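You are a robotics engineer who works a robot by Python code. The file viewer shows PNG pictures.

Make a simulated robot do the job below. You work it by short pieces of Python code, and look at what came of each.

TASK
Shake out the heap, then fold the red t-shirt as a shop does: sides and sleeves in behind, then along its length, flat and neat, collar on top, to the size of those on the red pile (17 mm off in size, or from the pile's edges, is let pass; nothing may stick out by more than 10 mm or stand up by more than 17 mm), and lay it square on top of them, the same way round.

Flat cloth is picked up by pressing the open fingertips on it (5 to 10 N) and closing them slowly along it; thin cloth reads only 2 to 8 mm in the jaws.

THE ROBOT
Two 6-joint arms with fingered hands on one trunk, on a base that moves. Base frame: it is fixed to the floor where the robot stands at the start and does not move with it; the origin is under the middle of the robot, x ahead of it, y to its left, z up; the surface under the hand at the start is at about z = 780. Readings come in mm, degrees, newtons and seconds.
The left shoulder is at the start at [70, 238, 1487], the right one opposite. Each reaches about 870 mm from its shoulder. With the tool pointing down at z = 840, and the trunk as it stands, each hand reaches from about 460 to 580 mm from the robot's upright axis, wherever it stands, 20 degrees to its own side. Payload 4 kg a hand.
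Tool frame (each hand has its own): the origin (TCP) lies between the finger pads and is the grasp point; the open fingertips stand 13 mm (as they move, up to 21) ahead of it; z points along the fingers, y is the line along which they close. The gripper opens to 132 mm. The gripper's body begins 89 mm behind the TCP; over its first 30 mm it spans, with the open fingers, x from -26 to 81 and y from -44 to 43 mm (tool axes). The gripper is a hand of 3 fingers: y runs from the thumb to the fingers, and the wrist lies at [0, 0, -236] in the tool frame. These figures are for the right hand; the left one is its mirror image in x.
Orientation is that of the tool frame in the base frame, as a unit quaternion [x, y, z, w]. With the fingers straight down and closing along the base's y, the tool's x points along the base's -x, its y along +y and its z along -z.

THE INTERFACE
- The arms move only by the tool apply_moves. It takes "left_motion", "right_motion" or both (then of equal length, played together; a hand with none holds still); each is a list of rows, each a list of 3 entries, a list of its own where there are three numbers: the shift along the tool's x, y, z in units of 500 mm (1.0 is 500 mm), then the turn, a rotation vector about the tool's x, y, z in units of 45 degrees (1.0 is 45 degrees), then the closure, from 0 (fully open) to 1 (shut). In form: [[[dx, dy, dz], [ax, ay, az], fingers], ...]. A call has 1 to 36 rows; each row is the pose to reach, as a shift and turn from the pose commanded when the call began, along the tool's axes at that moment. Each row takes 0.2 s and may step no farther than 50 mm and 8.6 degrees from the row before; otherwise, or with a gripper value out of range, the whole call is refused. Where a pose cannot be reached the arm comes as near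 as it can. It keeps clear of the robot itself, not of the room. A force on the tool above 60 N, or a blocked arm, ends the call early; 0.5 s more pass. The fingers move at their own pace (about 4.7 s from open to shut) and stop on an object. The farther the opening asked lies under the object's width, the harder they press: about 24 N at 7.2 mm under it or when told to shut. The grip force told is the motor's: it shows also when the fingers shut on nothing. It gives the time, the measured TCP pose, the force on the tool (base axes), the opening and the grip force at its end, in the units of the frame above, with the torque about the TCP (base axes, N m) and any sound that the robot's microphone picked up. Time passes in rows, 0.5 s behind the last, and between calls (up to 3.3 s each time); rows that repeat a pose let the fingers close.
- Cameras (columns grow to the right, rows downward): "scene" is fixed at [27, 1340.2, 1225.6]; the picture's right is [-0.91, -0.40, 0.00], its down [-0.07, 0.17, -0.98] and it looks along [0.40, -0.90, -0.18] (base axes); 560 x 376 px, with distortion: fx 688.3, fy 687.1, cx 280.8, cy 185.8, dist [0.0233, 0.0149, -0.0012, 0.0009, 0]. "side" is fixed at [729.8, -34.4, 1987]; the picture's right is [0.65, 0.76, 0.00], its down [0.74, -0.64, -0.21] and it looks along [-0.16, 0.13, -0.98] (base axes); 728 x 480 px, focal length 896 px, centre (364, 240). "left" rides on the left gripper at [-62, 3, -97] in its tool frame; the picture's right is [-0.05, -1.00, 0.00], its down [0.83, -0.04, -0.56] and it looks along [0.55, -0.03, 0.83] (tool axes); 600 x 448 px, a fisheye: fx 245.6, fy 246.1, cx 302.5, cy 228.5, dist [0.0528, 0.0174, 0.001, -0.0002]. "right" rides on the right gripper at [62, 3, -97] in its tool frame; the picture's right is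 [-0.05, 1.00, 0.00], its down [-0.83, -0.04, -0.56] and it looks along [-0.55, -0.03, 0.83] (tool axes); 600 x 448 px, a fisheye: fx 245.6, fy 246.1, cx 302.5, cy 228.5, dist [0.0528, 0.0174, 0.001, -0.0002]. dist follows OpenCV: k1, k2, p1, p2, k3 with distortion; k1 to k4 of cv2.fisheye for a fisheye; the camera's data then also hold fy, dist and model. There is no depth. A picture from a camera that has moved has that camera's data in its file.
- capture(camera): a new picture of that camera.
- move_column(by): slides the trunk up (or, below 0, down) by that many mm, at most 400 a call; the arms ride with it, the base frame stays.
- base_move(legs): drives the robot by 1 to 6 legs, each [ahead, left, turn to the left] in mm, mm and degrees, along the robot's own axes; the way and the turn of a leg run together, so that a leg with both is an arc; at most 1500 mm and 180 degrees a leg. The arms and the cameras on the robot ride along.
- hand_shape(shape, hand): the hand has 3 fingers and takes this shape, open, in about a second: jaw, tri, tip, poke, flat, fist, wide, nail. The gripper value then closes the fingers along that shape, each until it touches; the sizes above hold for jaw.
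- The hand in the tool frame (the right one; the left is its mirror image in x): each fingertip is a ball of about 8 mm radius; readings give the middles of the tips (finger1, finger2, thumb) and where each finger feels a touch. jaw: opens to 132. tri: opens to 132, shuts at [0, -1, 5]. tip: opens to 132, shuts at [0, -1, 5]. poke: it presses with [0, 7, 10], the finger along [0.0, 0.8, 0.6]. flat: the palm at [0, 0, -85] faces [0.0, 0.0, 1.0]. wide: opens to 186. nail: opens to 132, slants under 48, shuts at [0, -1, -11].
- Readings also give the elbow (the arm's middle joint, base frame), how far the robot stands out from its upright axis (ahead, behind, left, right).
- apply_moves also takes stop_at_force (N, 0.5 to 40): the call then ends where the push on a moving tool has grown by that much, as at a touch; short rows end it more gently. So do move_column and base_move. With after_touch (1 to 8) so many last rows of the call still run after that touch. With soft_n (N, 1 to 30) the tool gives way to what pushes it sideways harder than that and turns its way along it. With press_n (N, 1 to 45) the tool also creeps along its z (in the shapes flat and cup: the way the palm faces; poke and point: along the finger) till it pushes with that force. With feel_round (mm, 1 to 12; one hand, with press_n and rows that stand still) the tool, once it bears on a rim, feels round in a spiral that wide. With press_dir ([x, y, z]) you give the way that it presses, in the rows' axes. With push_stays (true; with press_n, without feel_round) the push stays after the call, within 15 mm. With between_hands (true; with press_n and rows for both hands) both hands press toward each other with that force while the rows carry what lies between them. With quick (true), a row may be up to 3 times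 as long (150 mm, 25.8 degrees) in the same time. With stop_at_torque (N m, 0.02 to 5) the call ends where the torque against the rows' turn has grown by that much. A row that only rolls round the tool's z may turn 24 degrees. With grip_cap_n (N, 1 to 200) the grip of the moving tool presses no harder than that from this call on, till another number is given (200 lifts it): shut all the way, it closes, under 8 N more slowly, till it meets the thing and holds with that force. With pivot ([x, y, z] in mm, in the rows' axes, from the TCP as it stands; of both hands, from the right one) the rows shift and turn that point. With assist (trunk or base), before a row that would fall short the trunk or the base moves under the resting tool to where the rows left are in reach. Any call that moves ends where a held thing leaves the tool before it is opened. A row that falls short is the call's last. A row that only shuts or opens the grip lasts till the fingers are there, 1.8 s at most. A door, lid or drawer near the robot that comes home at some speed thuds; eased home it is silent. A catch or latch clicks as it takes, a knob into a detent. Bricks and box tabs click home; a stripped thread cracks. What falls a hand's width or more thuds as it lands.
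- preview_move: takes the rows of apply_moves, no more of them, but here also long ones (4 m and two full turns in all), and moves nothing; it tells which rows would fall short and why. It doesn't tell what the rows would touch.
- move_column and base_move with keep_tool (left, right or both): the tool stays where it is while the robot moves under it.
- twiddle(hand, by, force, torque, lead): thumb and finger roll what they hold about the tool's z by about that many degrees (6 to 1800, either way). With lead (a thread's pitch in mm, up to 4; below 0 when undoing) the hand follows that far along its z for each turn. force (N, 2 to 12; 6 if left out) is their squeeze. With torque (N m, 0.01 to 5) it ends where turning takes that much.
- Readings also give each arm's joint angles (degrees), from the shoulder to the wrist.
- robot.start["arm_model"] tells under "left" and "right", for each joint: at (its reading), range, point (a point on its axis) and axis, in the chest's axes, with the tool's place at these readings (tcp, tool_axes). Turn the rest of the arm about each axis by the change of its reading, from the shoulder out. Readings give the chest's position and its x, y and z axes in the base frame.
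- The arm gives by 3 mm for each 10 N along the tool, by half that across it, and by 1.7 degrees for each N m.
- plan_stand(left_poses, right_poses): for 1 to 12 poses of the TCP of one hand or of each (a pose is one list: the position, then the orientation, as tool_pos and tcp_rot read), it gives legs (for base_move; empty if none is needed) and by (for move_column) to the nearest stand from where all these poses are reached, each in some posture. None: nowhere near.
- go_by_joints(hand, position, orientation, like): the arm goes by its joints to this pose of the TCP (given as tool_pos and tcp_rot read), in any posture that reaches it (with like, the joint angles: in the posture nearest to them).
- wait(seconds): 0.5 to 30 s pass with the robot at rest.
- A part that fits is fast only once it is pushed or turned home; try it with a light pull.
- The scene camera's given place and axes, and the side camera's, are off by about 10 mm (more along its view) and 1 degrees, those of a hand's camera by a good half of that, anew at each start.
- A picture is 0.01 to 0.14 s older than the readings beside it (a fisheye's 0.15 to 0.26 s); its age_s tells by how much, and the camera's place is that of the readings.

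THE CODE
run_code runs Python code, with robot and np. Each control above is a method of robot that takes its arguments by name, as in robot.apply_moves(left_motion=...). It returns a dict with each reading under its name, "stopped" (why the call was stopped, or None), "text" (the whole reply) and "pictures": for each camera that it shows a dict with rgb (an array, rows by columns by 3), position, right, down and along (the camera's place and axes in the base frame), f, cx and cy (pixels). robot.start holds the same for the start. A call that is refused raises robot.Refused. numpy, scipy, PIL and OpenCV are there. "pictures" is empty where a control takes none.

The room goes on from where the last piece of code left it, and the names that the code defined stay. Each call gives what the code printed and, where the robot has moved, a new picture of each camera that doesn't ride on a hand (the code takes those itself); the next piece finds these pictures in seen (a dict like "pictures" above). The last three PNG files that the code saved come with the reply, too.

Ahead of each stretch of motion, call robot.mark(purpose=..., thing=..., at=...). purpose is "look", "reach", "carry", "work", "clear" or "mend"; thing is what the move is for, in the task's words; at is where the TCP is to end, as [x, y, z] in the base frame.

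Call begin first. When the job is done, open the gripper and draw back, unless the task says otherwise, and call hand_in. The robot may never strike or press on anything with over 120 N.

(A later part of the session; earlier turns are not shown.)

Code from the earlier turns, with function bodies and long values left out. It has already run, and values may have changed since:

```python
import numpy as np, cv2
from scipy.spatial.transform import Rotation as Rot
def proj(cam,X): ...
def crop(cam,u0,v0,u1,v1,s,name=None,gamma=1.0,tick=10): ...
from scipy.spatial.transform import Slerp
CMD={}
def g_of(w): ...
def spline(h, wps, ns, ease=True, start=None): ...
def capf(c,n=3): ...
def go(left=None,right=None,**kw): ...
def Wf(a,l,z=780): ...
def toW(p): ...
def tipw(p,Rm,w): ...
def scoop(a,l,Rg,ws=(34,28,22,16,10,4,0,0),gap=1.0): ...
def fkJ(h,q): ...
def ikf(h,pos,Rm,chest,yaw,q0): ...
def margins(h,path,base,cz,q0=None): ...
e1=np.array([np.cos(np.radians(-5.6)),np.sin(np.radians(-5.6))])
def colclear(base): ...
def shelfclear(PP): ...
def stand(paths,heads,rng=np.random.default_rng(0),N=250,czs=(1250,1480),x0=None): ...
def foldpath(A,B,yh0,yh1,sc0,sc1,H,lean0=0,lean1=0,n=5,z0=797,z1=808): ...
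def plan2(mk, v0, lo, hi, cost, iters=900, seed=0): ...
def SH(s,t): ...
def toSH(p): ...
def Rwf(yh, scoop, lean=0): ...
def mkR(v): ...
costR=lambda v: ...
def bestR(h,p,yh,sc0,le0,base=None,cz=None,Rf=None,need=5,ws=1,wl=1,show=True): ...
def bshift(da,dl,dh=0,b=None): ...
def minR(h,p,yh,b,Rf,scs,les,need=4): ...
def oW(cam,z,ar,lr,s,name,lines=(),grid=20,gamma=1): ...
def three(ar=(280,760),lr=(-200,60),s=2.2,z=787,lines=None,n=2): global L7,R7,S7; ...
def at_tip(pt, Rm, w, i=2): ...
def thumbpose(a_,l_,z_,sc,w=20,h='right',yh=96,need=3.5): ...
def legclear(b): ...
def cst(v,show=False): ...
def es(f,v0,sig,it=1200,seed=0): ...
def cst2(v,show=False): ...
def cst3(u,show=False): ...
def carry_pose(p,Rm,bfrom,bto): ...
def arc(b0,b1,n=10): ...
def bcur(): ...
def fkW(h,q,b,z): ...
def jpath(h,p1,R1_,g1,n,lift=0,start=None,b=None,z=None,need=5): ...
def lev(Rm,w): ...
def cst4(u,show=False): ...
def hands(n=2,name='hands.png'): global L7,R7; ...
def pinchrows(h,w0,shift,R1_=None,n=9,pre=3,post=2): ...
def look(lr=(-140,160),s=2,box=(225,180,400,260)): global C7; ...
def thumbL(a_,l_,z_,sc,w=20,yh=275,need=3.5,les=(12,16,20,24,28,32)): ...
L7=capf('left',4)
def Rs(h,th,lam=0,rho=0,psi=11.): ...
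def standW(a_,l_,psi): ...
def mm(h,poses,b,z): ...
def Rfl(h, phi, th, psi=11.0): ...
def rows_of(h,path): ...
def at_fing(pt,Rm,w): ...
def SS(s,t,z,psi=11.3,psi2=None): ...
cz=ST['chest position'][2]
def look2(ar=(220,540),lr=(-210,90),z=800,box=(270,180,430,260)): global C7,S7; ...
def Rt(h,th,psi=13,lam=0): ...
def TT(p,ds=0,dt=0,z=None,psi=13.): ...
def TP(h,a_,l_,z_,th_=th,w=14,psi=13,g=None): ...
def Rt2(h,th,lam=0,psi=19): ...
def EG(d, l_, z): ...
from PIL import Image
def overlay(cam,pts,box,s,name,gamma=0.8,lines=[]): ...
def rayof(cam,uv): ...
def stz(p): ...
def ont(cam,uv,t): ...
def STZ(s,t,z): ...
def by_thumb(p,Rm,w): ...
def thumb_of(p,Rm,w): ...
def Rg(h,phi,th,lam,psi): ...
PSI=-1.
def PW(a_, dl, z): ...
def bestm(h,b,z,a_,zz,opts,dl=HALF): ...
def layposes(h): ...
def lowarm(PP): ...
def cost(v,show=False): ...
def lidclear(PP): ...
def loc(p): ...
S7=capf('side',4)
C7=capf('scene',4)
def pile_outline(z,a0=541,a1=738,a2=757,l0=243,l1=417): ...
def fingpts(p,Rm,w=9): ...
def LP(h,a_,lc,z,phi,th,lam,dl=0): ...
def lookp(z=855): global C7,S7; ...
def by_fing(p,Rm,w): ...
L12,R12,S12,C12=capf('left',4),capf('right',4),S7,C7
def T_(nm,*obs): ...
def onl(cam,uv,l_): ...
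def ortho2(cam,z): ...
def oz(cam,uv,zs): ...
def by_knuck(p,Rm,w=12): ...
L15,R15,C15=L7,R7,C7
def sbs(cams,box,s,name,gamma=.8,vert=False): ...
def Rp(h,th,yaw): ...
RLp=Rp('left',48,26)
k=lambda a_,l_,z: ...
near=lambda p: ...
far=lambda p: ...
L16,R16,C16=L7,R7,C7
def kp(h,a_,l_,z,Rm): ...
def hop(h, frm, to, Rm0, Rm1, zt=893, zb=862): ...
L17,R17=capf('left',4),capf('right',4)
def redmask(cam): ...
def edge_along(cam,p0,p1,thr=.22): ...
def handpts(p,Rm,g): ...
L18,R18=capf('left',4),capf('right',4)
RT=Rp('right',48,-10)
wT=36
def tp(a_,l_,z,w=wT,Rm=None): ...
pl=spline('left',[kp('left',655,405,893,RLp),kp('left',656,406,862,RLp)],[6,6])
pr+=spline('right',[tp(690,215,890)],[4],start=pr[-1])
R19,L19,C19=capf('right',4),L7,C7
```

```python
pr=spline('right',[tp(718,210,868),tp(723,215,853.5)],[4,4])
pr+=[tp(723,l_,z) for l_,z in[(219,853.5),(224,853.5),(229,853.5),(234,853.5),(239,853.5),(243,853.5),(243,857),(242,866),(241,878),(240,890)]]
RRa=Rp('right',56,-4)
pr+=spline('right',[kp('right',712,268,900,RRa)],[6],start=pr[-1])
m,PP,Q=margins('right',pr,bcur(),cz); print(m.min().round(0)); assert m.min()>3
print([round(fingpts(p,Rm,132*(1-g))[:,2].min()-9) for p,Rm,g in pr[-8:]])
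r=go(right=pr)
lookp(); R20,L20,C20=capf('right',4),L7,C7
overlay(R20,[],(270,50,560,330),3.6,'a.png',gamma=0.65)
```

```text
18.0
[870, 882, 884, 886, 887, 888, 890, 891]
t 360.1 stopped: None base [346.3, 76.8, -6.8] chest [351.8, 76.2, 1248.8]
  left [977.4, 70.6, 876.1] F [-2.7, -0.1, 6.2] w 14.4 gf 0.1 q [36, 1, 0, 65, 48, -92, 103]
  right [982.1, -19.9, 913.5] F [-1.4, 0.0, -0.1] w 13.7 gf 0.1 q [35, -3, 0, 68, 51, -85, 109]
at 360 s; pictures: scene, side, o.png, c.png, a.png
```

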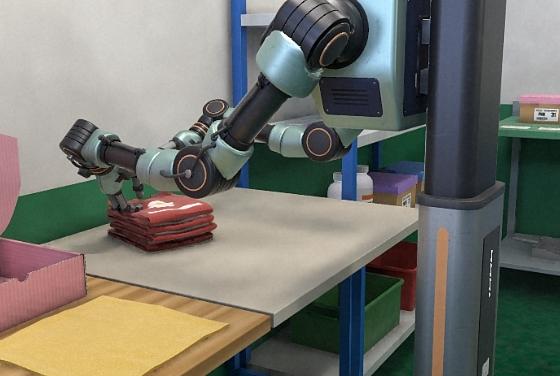

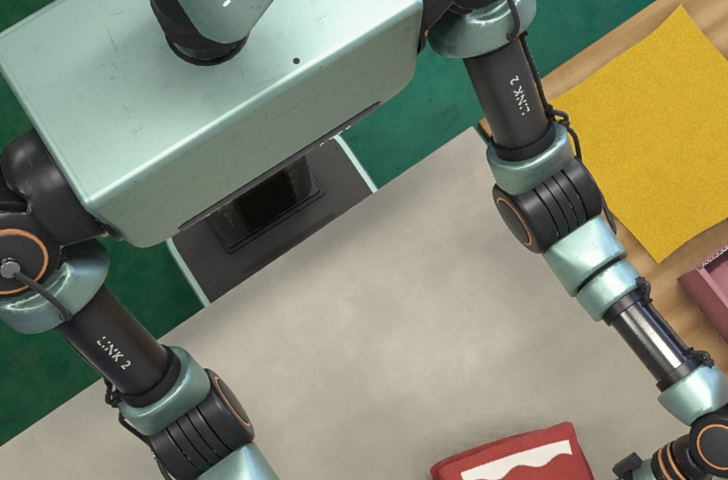

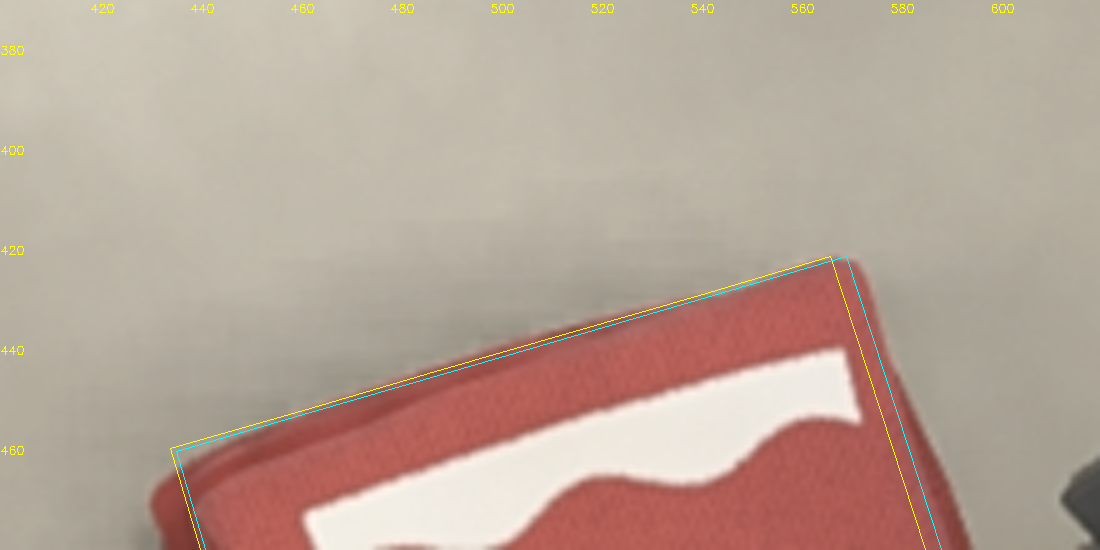

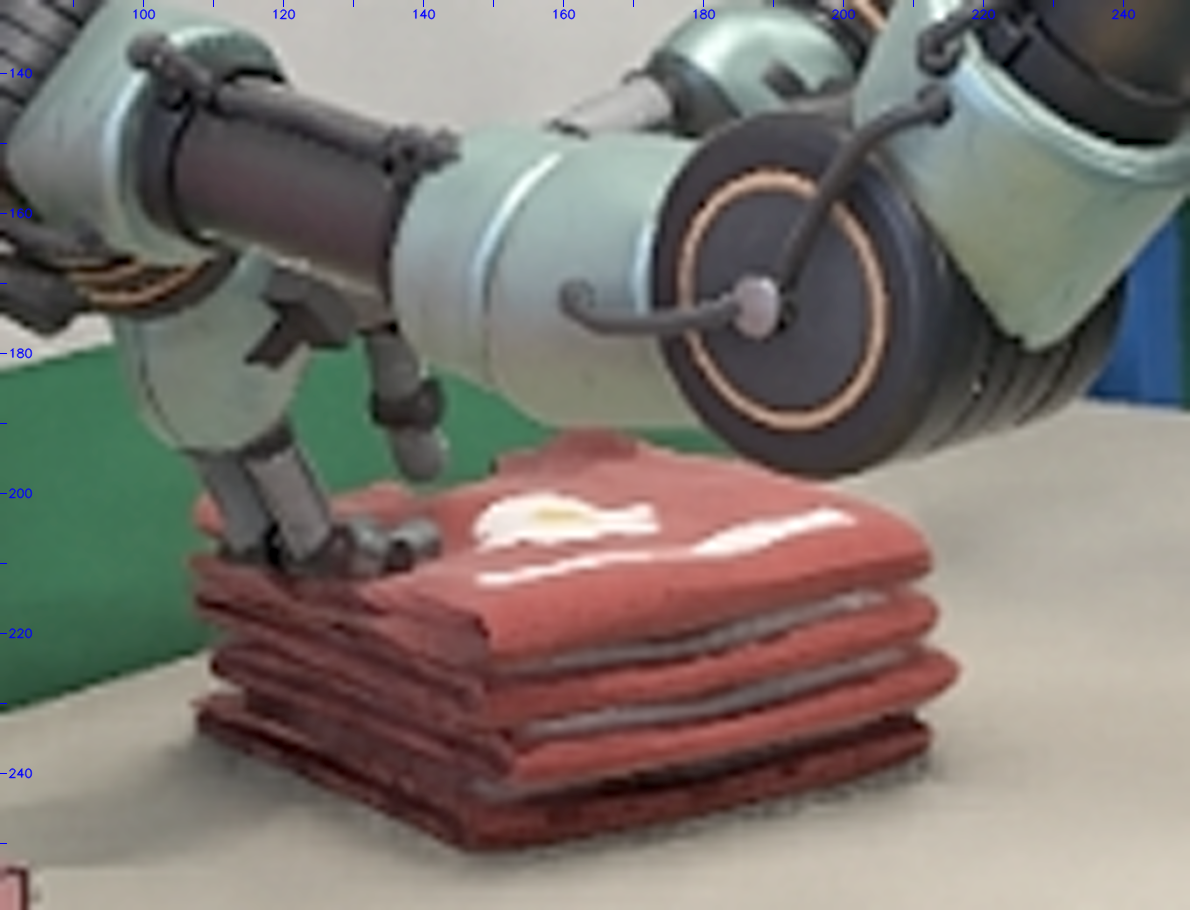

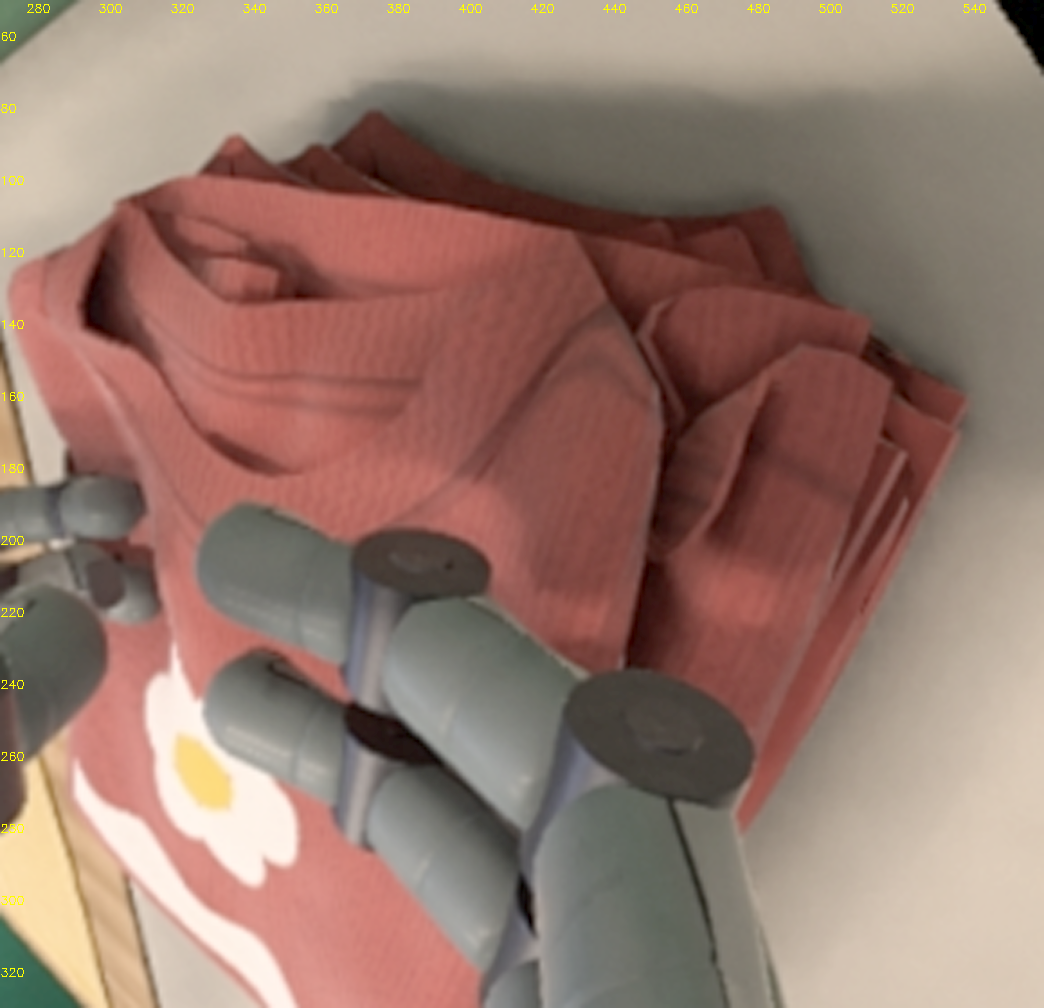

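```python
for uv in [(517,156),(506,185),(497,220),(480,262)]: print('hem',uv,oz(R20,uv,(844,848,852)))
for uv in [(454,165),(449,205),(443,233)]: print('top',uv,oz(R20,uv,(858,863,868)))
def brush(a_,Rm,l0=272,l1=264): return [kp('right',a_,l0+(l1-l0)*f,z,Rm) for f,z in[(0,888),(.15,880),(.55,874),(.9,868),(1,864),(1,863)]]
def cross(a0,a1,R0,R1,l0=264,l1=272):
    Rh=Slerp([0,1],Rot.from_matrix([R0,R1])); return [kp('right',a0+(a1-a0)*f,l0+(l1-l0)*f,z,Rh(f).as_matrix()) for f,z in[(0,871),(.05,884),(.3,894),(.65,896),(.95,894)]]
R1,R2,R3=Rp('right',54,-4),Rp('right',56,-10),Rp('right',60,-16)
pr=[kp('right',712,271,895,Rp('right',55,-4))]+brush(712,R1)+cross(712,660,R1,R2)+brush(660,R2)+cross(660,612,R2,R3)+brush(612,R3,271,265)
pr+=[kp('right',612,265-d,z,R3) for d,z in[(0,871),(1,884),(8,896),(16,902)]]
n=len(pr); pl=[(CMD['left'][0],CMD['left'][1],g_of(14))]*(n-4)+[kp('left',656,406+d,z,RLp) for d,z in[(0,870),(1,884),(8,896),(16,902)]]
for h,p in(('left',pl),('right',pr)):
    m,PP,Q=margins(h,p,bcur(),cz); print(h,len(p),m.min().round(0),round(lidclear(PP))); assert m.min()>3
print('hand gap',min(np.linalg.norm(handpts(*a)[:,None]-handpts(*b)[None],axis=2).min() for a,b in zip(pl,pr))-18)
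robot.mark(purpose='work',thing='folded red t-shirt: press the right side fold flat',at=[float(v) for v in pr[-5][0]])
r=go(left=pl,right=pr)
lookp(); R21,L21,C21=capf('right',4),capf('left',4),C7
```

```text
hem (517, 156) [(753.0, 239.0, 844), (754.0, 239.0, 848), (755.0, 238.0, 852)]
hem (506, 185) [(739.0, 239.0, 844), (740.0, 239.0, 848), (742.0, 238.0, 852)]
hem (497, 220) [(721.0, 237.0, 844), (723.0, 236.0, 848), (725.0, 236.0, 852)]
hem (480, 262) [(694.0, 235.0, 844), (697.0, 234.0, 848), (700.0, 234.0, 852)]
top (454, 165) [(742.0, 262.0, 858), (744.0, 260.0, 863), (746.0, 258.0, 868)]
top (449, 205) [(723.0, 259.0, 858), (725.0, 257.0, 863), (728.0, 255.0, 868)]
top (443, 233) [(707.0, 257.0, 858), (710.0, 255.0, 863), (714.0, 253.0, 868)]
left 33 20.0 67
right 33 15.0 448
hand gap 44.837749348424175
t 367.2 stopped: None base [346.3, 76.8, -6.8] chest [352.7, 76.3, 1248.7]
  left [984.1, 85.5, 914.1] F [-2.4, 0.3, -0.3] w 13.2 gf 0.2 q [38, 3, 0, 68, 50, -96, 107]
  right [877.2, 3.4, 917.7] F [-1.4, 0.2, -0.2] w 13.7 gf 0.0 q [22, -4, 0, 87, 58, -98, 107]
at 367 s; pictures: scene, side, hands.png, o.png, c.png
```

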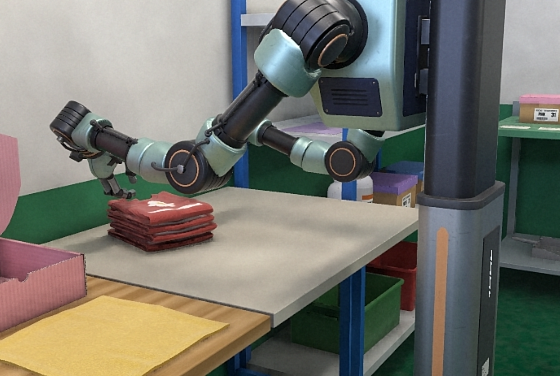

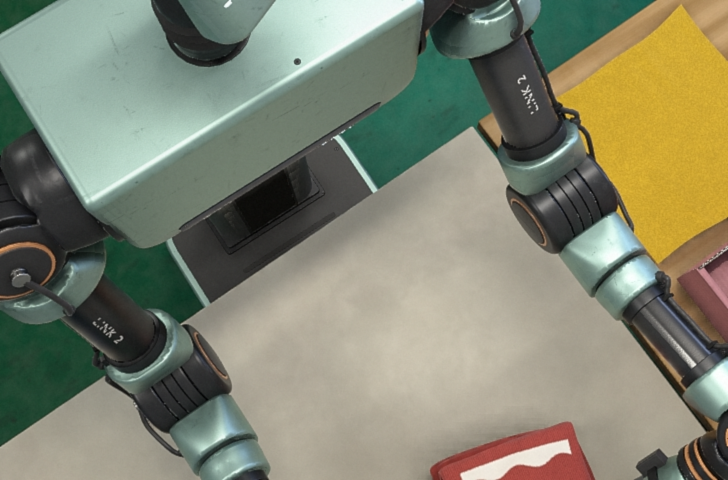

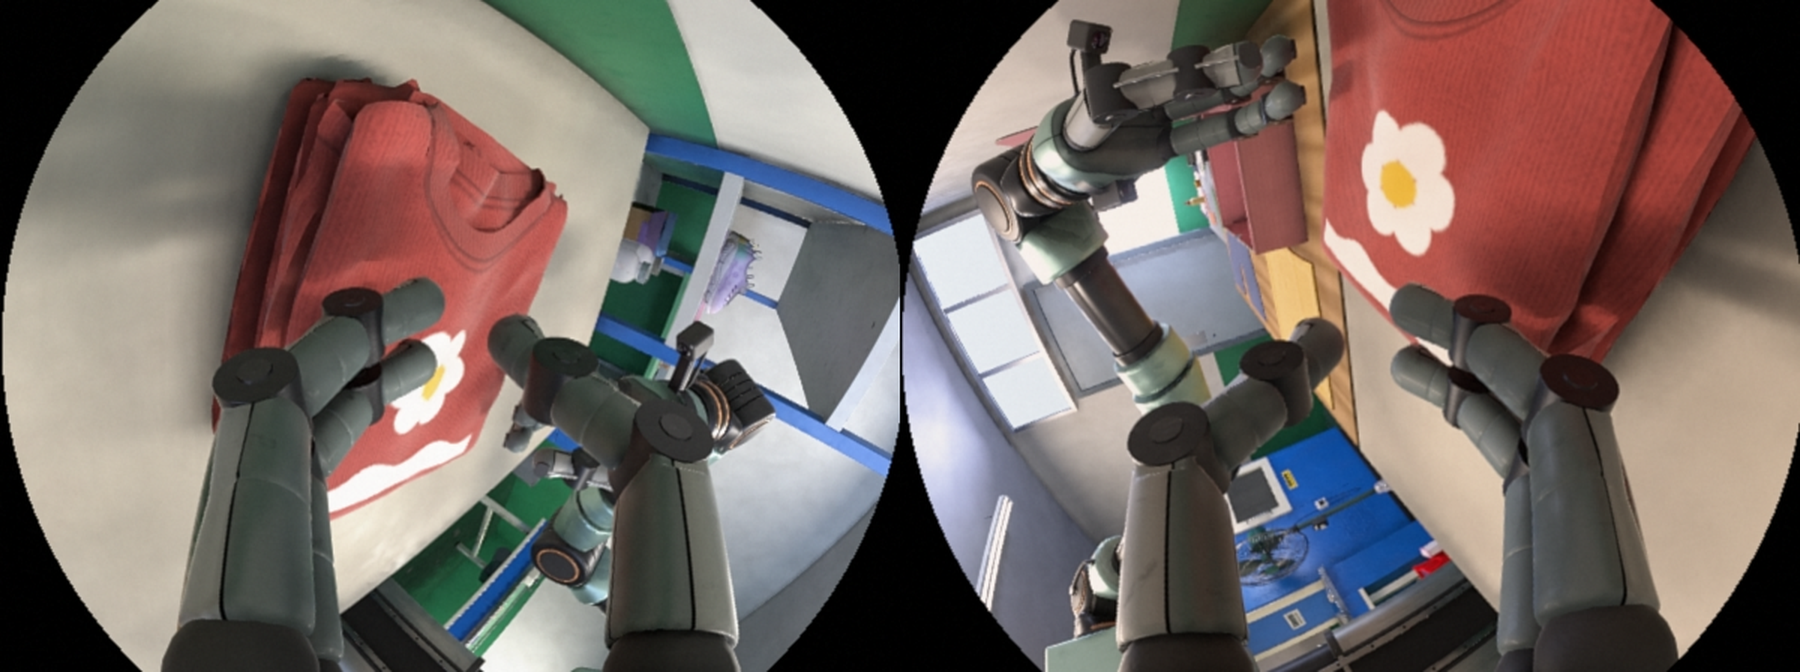

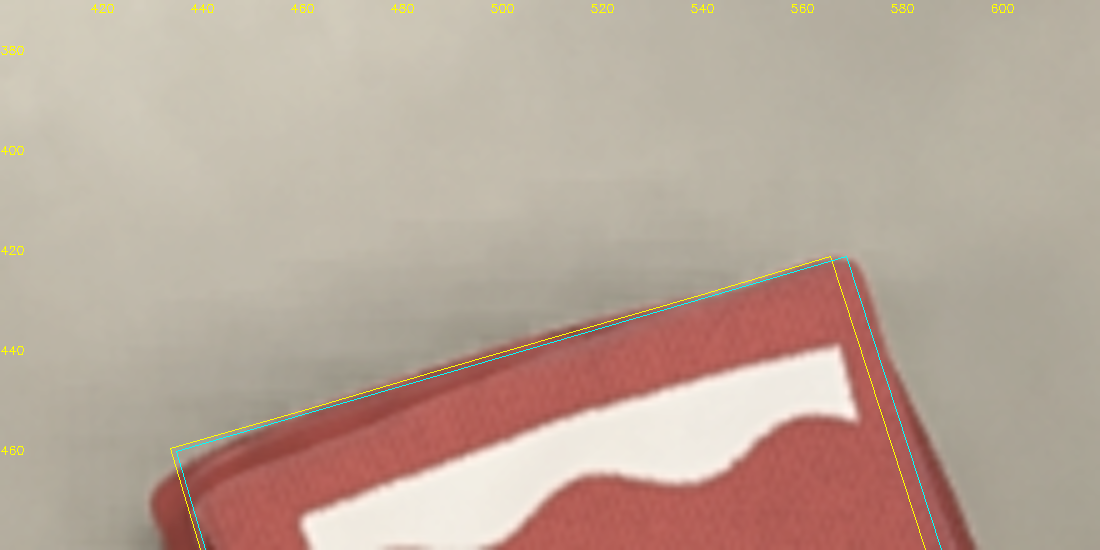

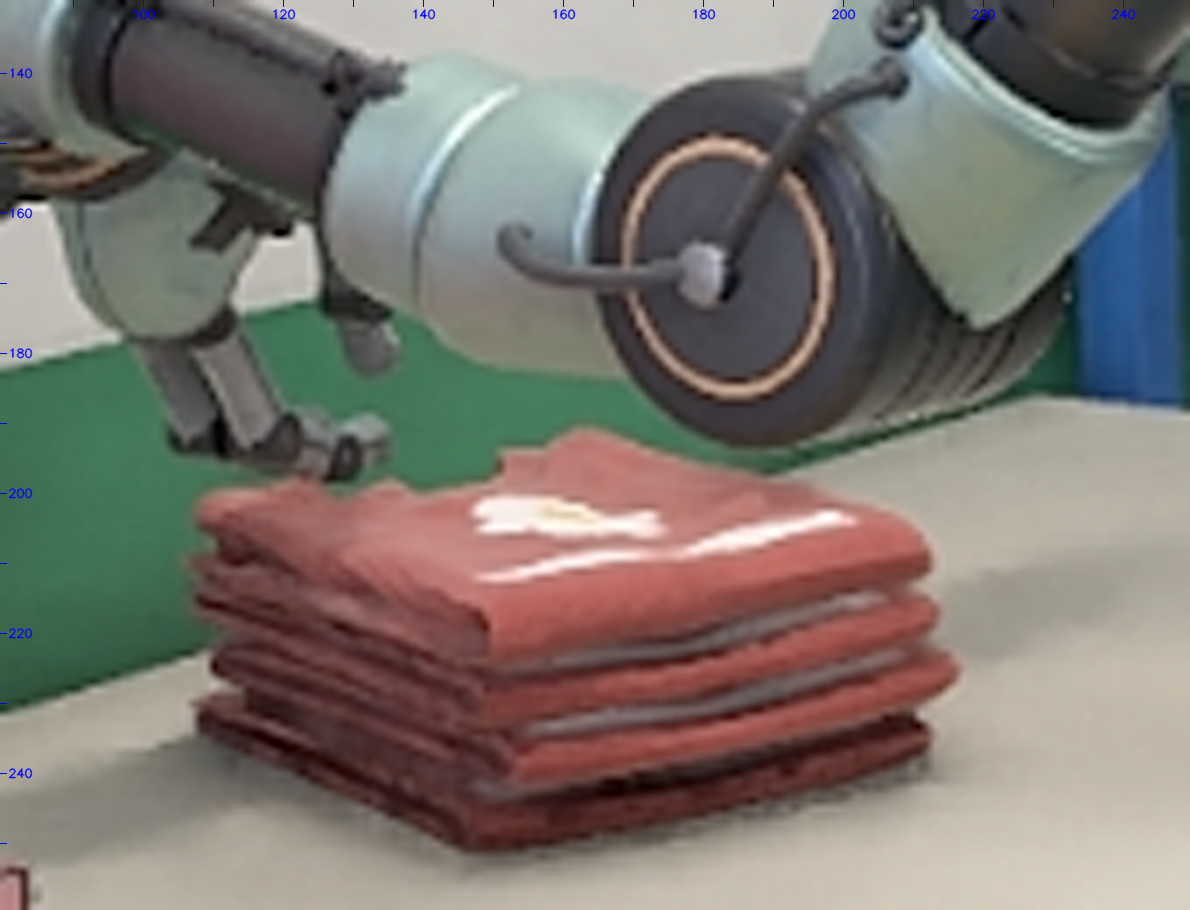

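```python
pl=spline('left',[(Wf(655,408,960),Rg('left',8,36,6,PSI),g_of(50)),(Wf(650,415,1000),Rg('left',16,24,0,PSI),g_of(100))],[7,9])
pr=spline('right',[(Wf(640,235,965),Rg('right',4,52,-12,PSI),g_of(50)),(Wf(680,212,1000),Rg('right',5,42,-8,PSI),g_of(100))],[7,9])
for h,p in(('left',pl),('right',pr)):
    m,PP,Q=margins(h,p,bcur(),cz); print(h,m.round(0),round(lidclear(PP)),[round(fingpts(p_,Rm,132*(1-g))[:,2].min()-9) for p_,Rm,g in p]); assert m.min()>3
robot.mark(purpose='clear',thing='folded red t-shirt on the pile',at=[float(v) for v in pr[-1][0]])
r=go(left=pl,right=pr)
lookp(); R22,L22,C22,S22=capf('right',6),capf('left',6),C7,S7
for c in (L22,R22): print(toW(c['position']).round(0),c['position'][2].round(0))
Image.fromarray(np.hstack([ortho2(L22,855),ortho2(R22,855)])).save('a.png')
hands(); crop(C22,100,180,225,255,11,'c.png',gamma=.8)
```

```text
left [19. 18. 15. 13. 11.  9.  7.  6.  5.  4.  3.  2.  1.  1.  0. -0.] 67 [893, 898, 904, 910, 916, 922, 927, 932, 937, 942, 947, 951, 956, 960, 963, 963]
Traceback (most recent call last):
  File "code210", line 4, in <module>
    m,PP,Q=margins(h,p,bcur(),cz); print(h,m.round(0),round(lidclear(PP)),[round(fingpts(p_,Rm,132*(1-g))[:,2].min()-9) for p_,Rm,g in p]); assert m.min()>3
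                                                                                                                                                   ^^^^^^^^^
AssertionError
at 367 s; pictures: none, as the robot has not moved
```

```python
best=max((mm('left',[(Wf(655,418,990),Rg('left',phi,th,lam,PSI))],bcur(),cz)[0][0]-0.25*th-0.1*phi,phi,th,lam) for phi in(10,18,26,32) for th in(20,26,32) for lam in(0,6,12)); print(best)
RLf=Rg('left',*best[1:],PSI)
pl=spline('left',[(Wf(657,408,955),Slerp([0,1],Rot.from_matrix([CMD['left'][1],RLf]))(.45).as_matrix(),g_of(50)),(Wf(655,418,990),RLf,g_of(100))],[7,9])
pr=spline('right',[(Wf(640,235,960),Rg('right',6,52,-12,PSI),g_of(50)),(Wf(680,212,990),Rg('right',8,44,-6,PSI),g_of(100))],[7,9])
for h,p in(('left',pl),('right',pr)):
    m,PP,Q=margins(h,p,bcur(),cz); print(h,m.round(0),round(lidclear(PP)),min(round(fingpts(p_,Rm,132*(1-g))[:,2].min()-9) for p_,Rm,g in p)); assert m.min()>3
robot.mark(purpose='clear',thing='folded red t-shirt on the pile',at=[float(v) for v in pr[-1][0]])
r=go(left=pl,right=pr)
lookp(); R22,L22,C22,S22=capf('right',6),capf('left',6),C7,S7
for c in (L22,R22): print(toW(c['position']).round(0),c['position'][2].round(0))
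Image.fromarray(np.hstack([ortho2(L22,855),ortho2(R22,855)])).save('a.png')
hands(); crop(C22,100,180,225,255,11,'c.png',gamma=.8)
```

```text
(np.float64(16.075618966888033), 32, 20, 12)
left [20. 19. 19. 19. 19. 19. 19. 19. 19. 20. 20. 21. 22. 23. 24. 24.] 69 893
right [17. 17. 16. 15. 14. 13. 13. 12. 12. 11. 11. 10. 10. 10. 10. 10.] 477 893
t 370.9 stopped: None base [346.3, 76.8, -6.8] chest [352.4, 76.4, 1248.8]
  left [980.1, 113.2, 989.5] F [-1.8, 0.3, -0.5] w 97.0 gf 0.1 q [25, 0, 0, 105, 31, -91, 80]
  right [921.6, -85.3, 987.3] F [-1.0, 0.2, -0.3] w 98.6 gf 0.2 q [32, 2, 0, 95, 46, -105, 122]
  ! right off by [ 1.2  0.3 -2.7]
[640. 461.] 1093.0
[745. 148.] 1060.0
at 371 s; pictures: scene, side, a.png, hands.png, c.png
```

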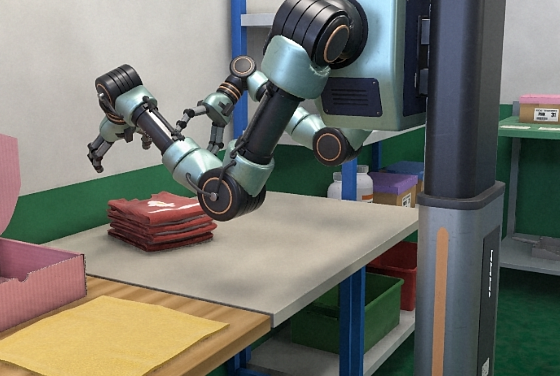

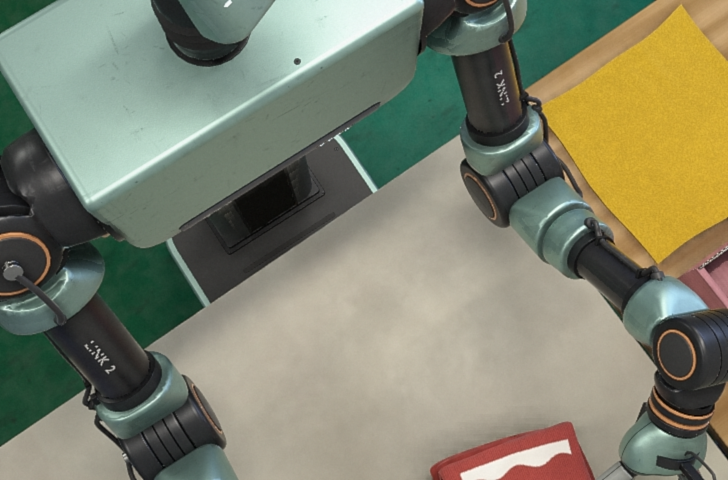

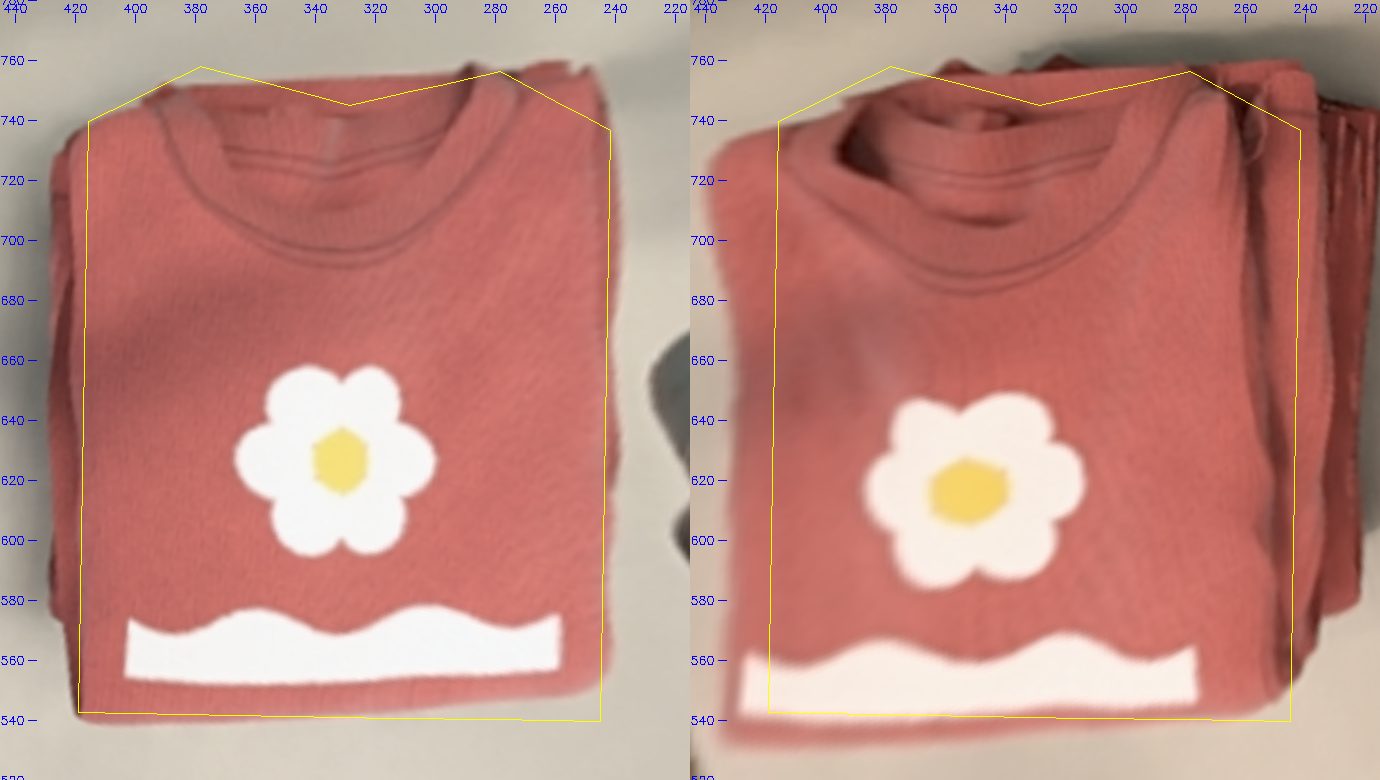

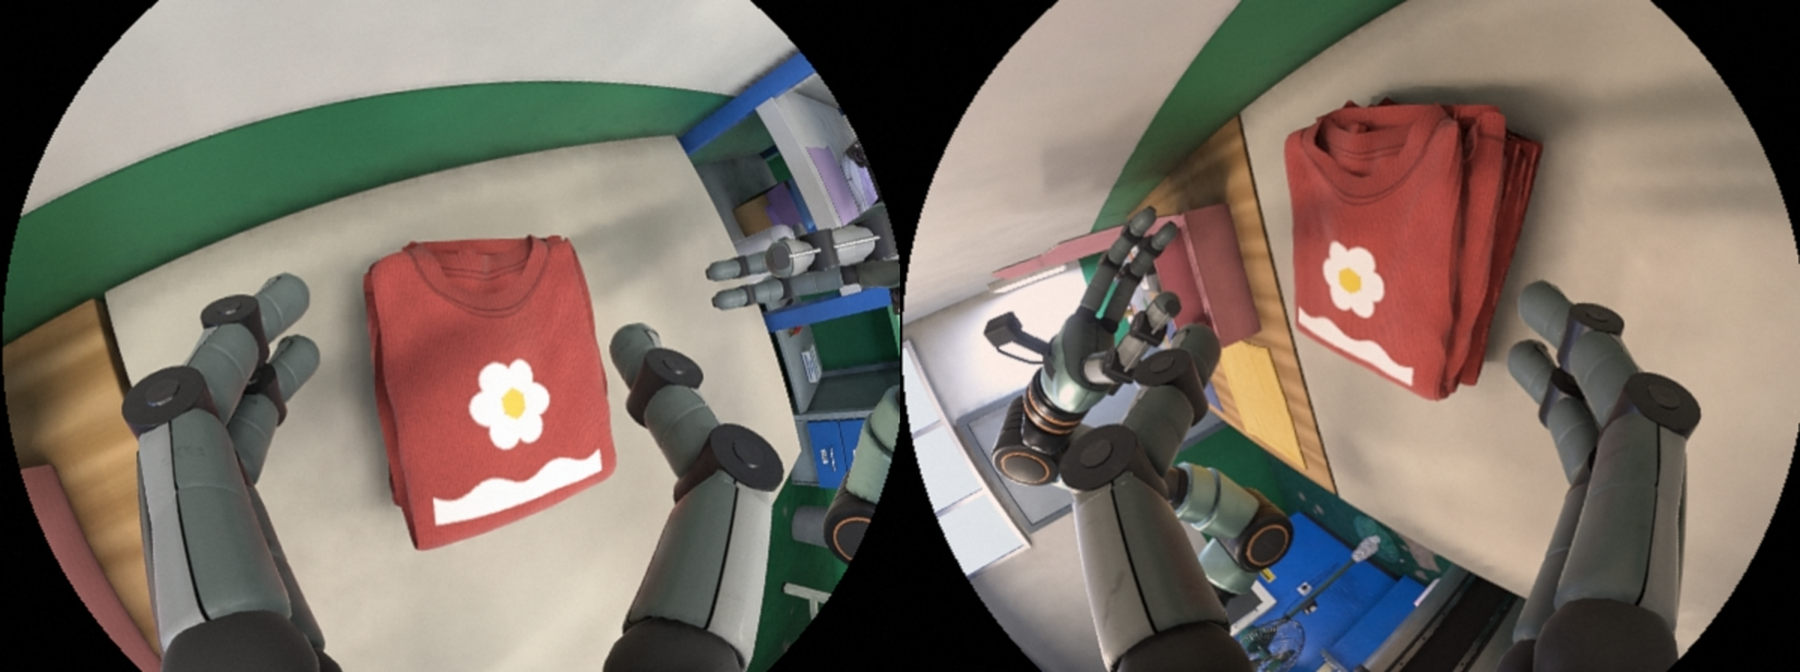

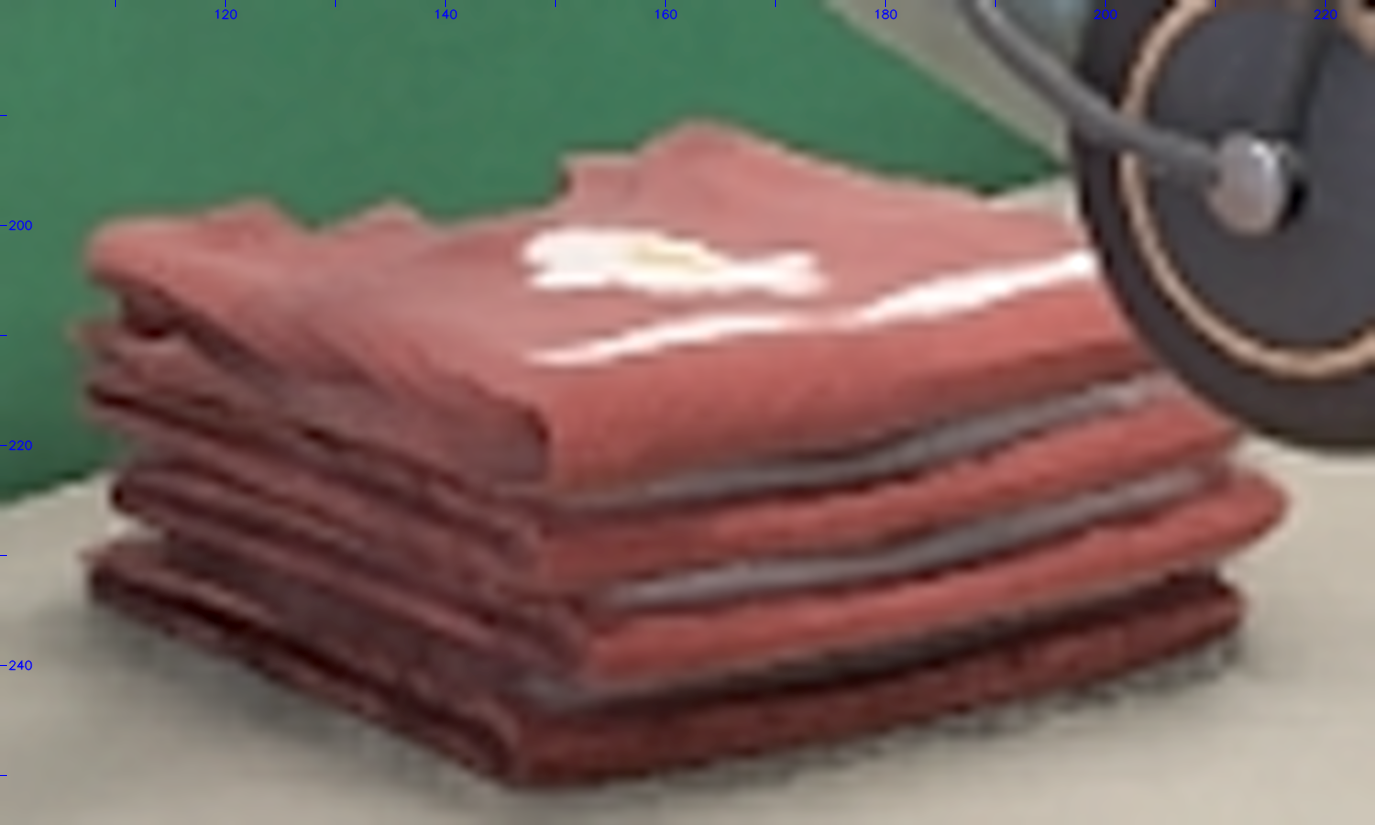

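```python
def both(nm,uvL,uvR,z=855):
    a=proj(L22,np.array([Wf(*uvL,z)]))[0]; b=proj(R22,np.array([Wf(*uvR,z)]))[0]; return T_(nm,(L22,tuple(a)),(R22,tuple(b)))
both('flower',(626.5,331.5),(616.5,352)); both('collar seam',(691,331),(682,351)); both('band L',(554.5,403.5),(542,429)); both('band R',(557.5,258.5),(546.5,276))
both('hem far L',(749,396),(746,395)); both('neck R',(758,286),(757,283)); both('hem far R',(759,255),(758,242))
print('right side, lower half (right cam, z=848):')
for a_,l_ in [(755,238),(735,235),(700,232),(670,231),(640,235),(610,237),(580,241),(560,244)]:
    uv=tuple(proj(R22,np.array([Wf(a_,l_,855)]))[0]); print(oz(R22,uv,(848,)),end=' ')
print('\nright ridge silhouette, left cam vs scene')
for a_,l_ in [(740,241),(715,238.5),(690,239),(660,241),(630,239),(600,241),(570,241)]:
    uv=tuple(proj(L22,np.array([Wf(a_,l_,855)]))[0]); print(oz(L22,uv,(848,866)),end=' ')
print()
for uv in [(163,190.5),(172,193),(180,195.5),(186,196.7),(192,198.5),(196,199.3)]: print(uv,[onl(C22,uv,l_) for l_ in (255,265,275)])
print('left ridge')
for a_,l_ in [(722,439),(700,436),(680,432),(650,430),(610,431),(570,432)]:
    uv=tuple(proj(R22,np.array([Wf(a_,l_,855)]))[0]); print([onl(R22,uv,x) for x in (404,414)],end=' ')
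print('\nleft lower edge',[oz(L22,tuple(proj(L22,np.array([Wf(a_,l_,855)]))[0]),(848,)) for a_,l_ in[(725,427),(680,426),(640,428),(600,426)]])
print('side cam',[oz(S22,uv,(850,)) for uv in[(594,479),(584,455),(570,421),(520,436),(470,456),(440,470)]])
overlay(R22,[],(250,55,440,280),5,'a.png',gamma=.65); overlay(L22,[],(230,145,425,380),4.6,'b.png',gamma=.65)
```

```text
flower [626. 338.] 869.0 [1.1 1.1]
collar seam [687. 338.] 868.0 [1.1 1.1]
band L [559. 407.] 871.0 [1.1 1.1]
band R [561. 268.] 868.0 [1.4 1.4]
hem far L [747. 396.] 855.0 [1.5 1.5]
neck R [758. 285.] 853.0 [0.9 0.9]
hem far R [761. 247.] 846.0 [2.5 2.5]
right side, lower half (right cam, z=848):
[(755.0, 241.0, 848)] [(735.0, 238.0, 848)] [(698.0, 235.0, 848)] [(667.0, 234.0, 848)] [(636.0, 238.0, 848)] [(605.0, 240.0, 848)] [(574.0, 244.0, 848)] [(554.0, 247.0, 848)] 
right ridge silhouette, left cam vs scene
[(743.0, 235.0, 848), (735.0, 251.0, 866)] [(717.0, 232.0, 848), (712.0, 249.0, 866)] [(691.0, 232.0, 848), (688.0, 249.0, 866)] [(661.0, 235.0, 848), (659.0, 251.0, 866)] [(630.0, 232.0, 848), (630.0, 249.0, 866)] [(599.0, 235.0, 848), (602.0, 251.0, 866)] [(568.0, 235.0, 848), (573.0, 251.0, 866)] 
(163, 190.5) [(750.0, 255.0, 869), (734.0, 265.0, 873), (718.0, 275.0, 877)]
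(172, 193) [(709.0, 255.0, 869), (694.0, 265.0, 873), (678.0, 275.0, 877)]
(180, 195.5) [(674.0, 255.0, 868), (659.0, 265.0, 872), (644.0, 275.0, 876)]
(186, 196.7) [(648.0, 255.0, 869), (633.0, 265.0, 873), (618.0, 275.0, 877)]
(192, 198.5) [(623.0, 255.0, 869), (608.0, 265.0, 873), (594.0, 275.0, 877)]
(196, 199.3) [(606.0, 255.0, 870), (592.0, 265.0, 874), (577.0, 275.0, 878)]
left ridge
[(725.0, 404.0, 880), (724.0, 414.0, 873)] [(705.0, 404.0, 878), (703.0, 414.0, 871)] [(686.0, 404.0, 875), (684.0, 414.0, 868)] [(659.0, 404.0, 874), (655.0, 414.0, 867)] [(623.0, 404.0, 875), (618.0, 414.0, 867)] [(587.0, 404.0, 875), (581.0, 414.0, 868)] 
left lower edge [[(727.0, 426.0, 848)], [(681.0, 425.0, 848)], [(640.0, 427.0, 848)], [(599.0, 425.0, 848)]]
side cam [[(618.0, 426.0, 850)], [(587.0, 424.0, 850)], [(543.0, 421.0, 850)], [(543.0, 356.0, 850)], [(548.0, 289.0, 850)], [(553.0, 248.0, 850)]]
at 371 s; pictures: a.png, b.png
```

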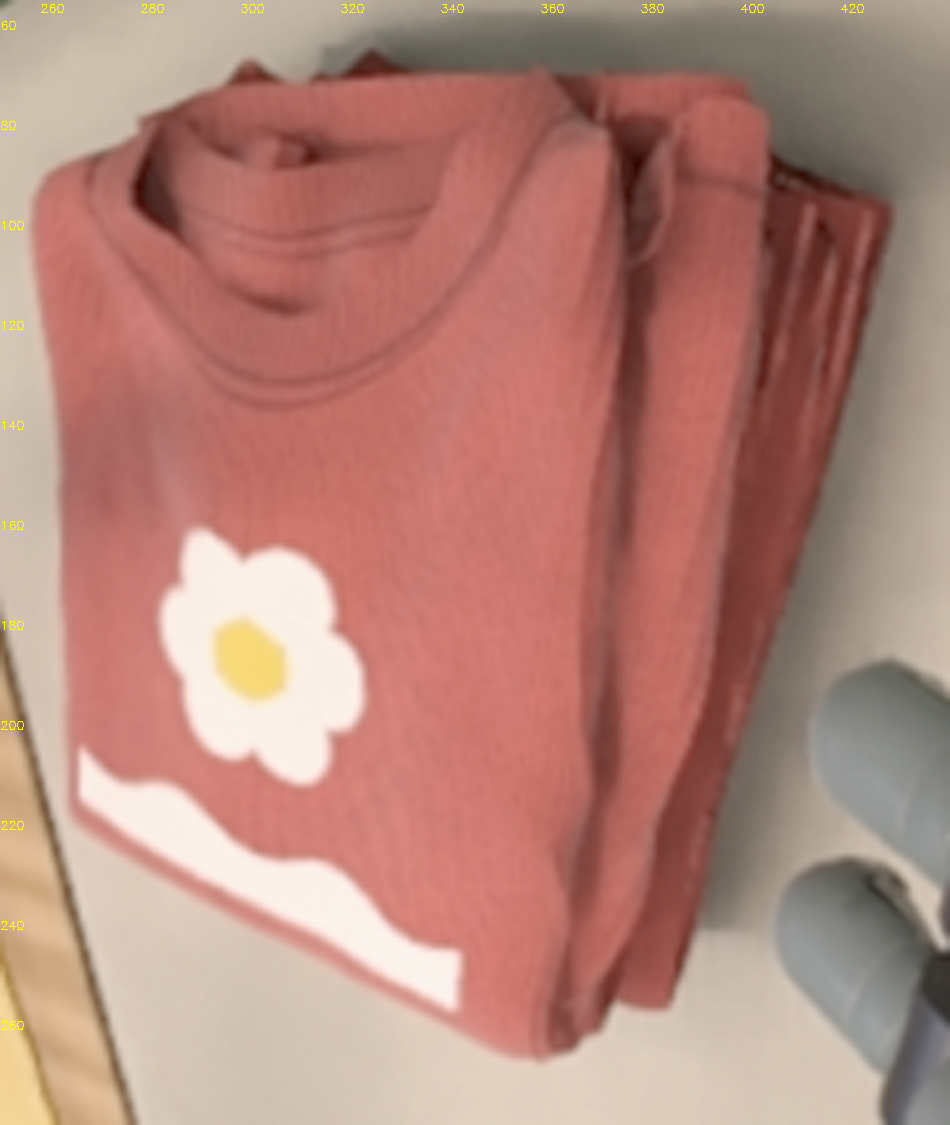

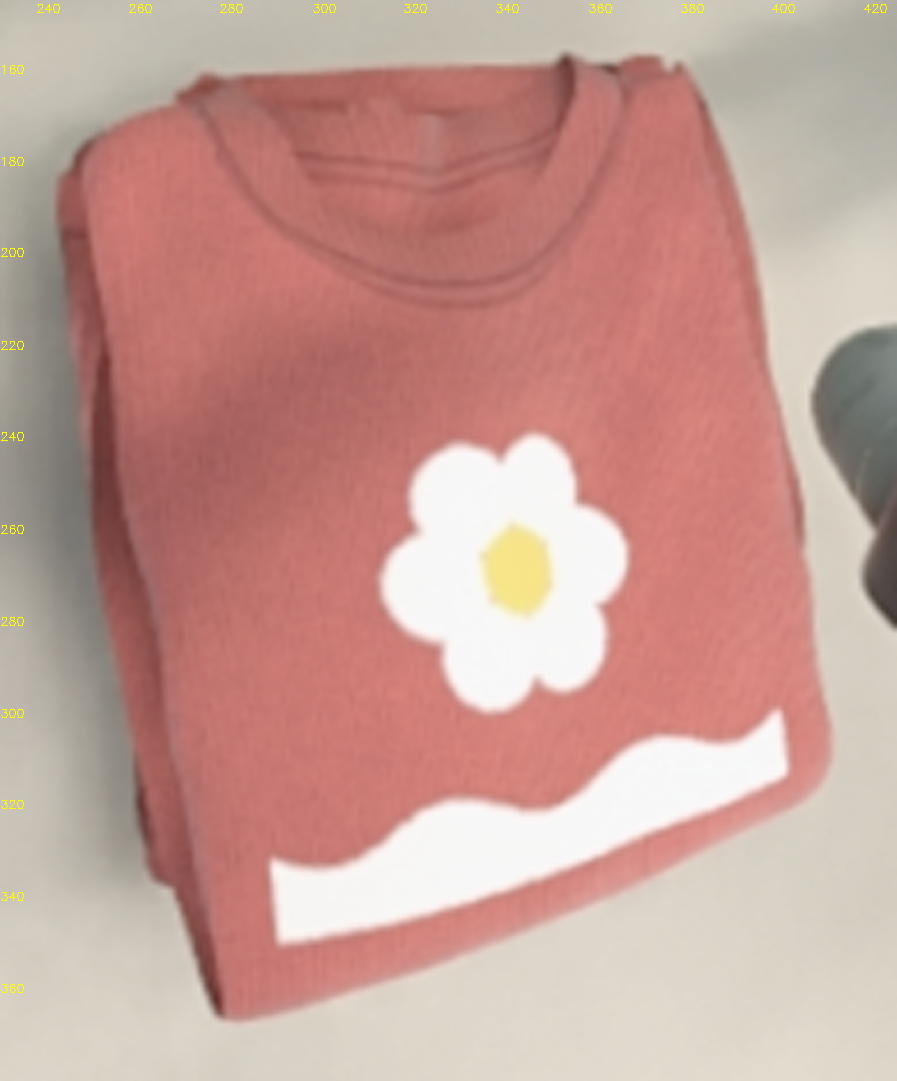

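```python
RLs=Rp('left',48,30)
Rm_=Slerp([0,1],Rot.from_matrix([CMD['left'][1],RLs]))
pl=spline('left',[(Wf(690,400,940),Rm_(.6).as_matrix(),g_of(52)),kp('left',709,406,895,RLs),kp('left',710,406,862,RLs)],[8,7,5])
pr=spline('right',[tp(684,192,905,60),tp(684,203,866,38),tp(684,218,853.5)],[8,7,5])
def push(a_,l1): return [tp(a_,l_,853.5) for l_ in np.linspace(218,l1,7)[1:]]+[tp(a_,l1-d,z) for d,z in[(0,853.5),(3,857),(8,865),(14,876)]]
pr+=push(684,246)
prA=pr+spline('right',[tp(705,214,874)],[3],start=pr[-1])
for h,p in(('left',pl),('right',prA)):
    m,PP,Q=margins(h,p,bcur(),cz); print(h,len(p),m.min().round(0),round(lidclear(PP)),round(lowarm(PP)),max(round((p_+Rm@np.array([-85 if h=='left' else 85,3,-97]))[:2]@e1) for p_,Rm,g in p)); assert m.min()>3
print([(*toW(fingpts(p,Rm,132*(1-g))[5]).round(0).tolist(),round(fingpts(p,Rm,132*(1-g))[:,2].min()-9)) for p,Rm,g in pl])
print([(*toW(thumb_of(p,Rm,132*(1-g))).round(0).tolist(),round(thumb_of(p,Rm,132*(1-g))[2])) for p,Rm,g in prA[8:]])
robot.mark(purpose='work',thing='folded red t-shirt: tuck in the right edge',at=[float(v) for v in prA[25][0]])
r=go(left=pl,right=prA)
lookp(); R23,C23=capf('right',4),C7
overlay(R23,[],(220,70,470,370),3.6,'a.png',gamma=0.65)
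```

```text
left 20 22.0 70 134 1088
right 33 10.0 477 142 1023
[(660.0, 463.0, 953), (661.0, 458.0, 946), (663.0, 452.0, 938), (665.0, 445.0, 930), (668.0, 438.0, 923), (671.0, 432.0, 917), (674.0, 425.0, 911), (678.0, 418.0, 907), (682.0, 412.0, 902), (688.0, 404.0, 899), (695.0, 397.0, 896), (701.0, 390.0, 893), (706.0, 384.0, 890), (710.0, 380.0, 887), (711.0, 377.0, 883), (712.0, 377.0, 876), (712.0, 377.0, 869), (712.0, 377.0, 861), (712.0, 377.0, 855), (712.0, 377.0, 853)]
[(677.0, 240.0, 955), (677.0, 239.0, 945), (677.0, 239.0, 935), (678.0, 238.0, 926), (678.0, 238.0, 917), (678.0, 238.0, 910), (679.0, 238.0, 905), (679.0, 240.0, 901), (679.0, 243.0, 897), (679.0, 247.0, 895), (679.0, 250.0, 893), (679.0, 251.0, 893), (679.0, 256.0, 893), (679.0, 260.0, 893), (679.0, 265.0, 893), (679.0, 270.0, 893), (679.0, 274.0, 893), (679.0, 279.0, 893), (679.0, 279.0, 893), (679.0, 276.0, 896), (679.0, 271.0, 904), (679.0, 265.0, 915), (684.0, 261.0, 915), (695.0, 252.0, 914), (700.0, 247.0, 913)]
t 378.0 stopped: None base [346.3, 76.8, -6.8] chest [352.3, 76.2, 1248.8]
  left [1029.4, 49.5, 875.6] F [-2.6, 0.6, 4.2] w 13.9 gf 0.1 q [46, -1, 0, 47, 46, -82, 101]
  right [947.9, -81.0, 892.9] F [-1.3, 0.3, -0.4] w 36.0 gf 0.0 q [34, 3, 0, 70, 50, -95, 106]
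  ! right off by [ 0.6  0.6 -2.7]
at 378 s; pictures: scene, side, o.png, c.png, a.png
```

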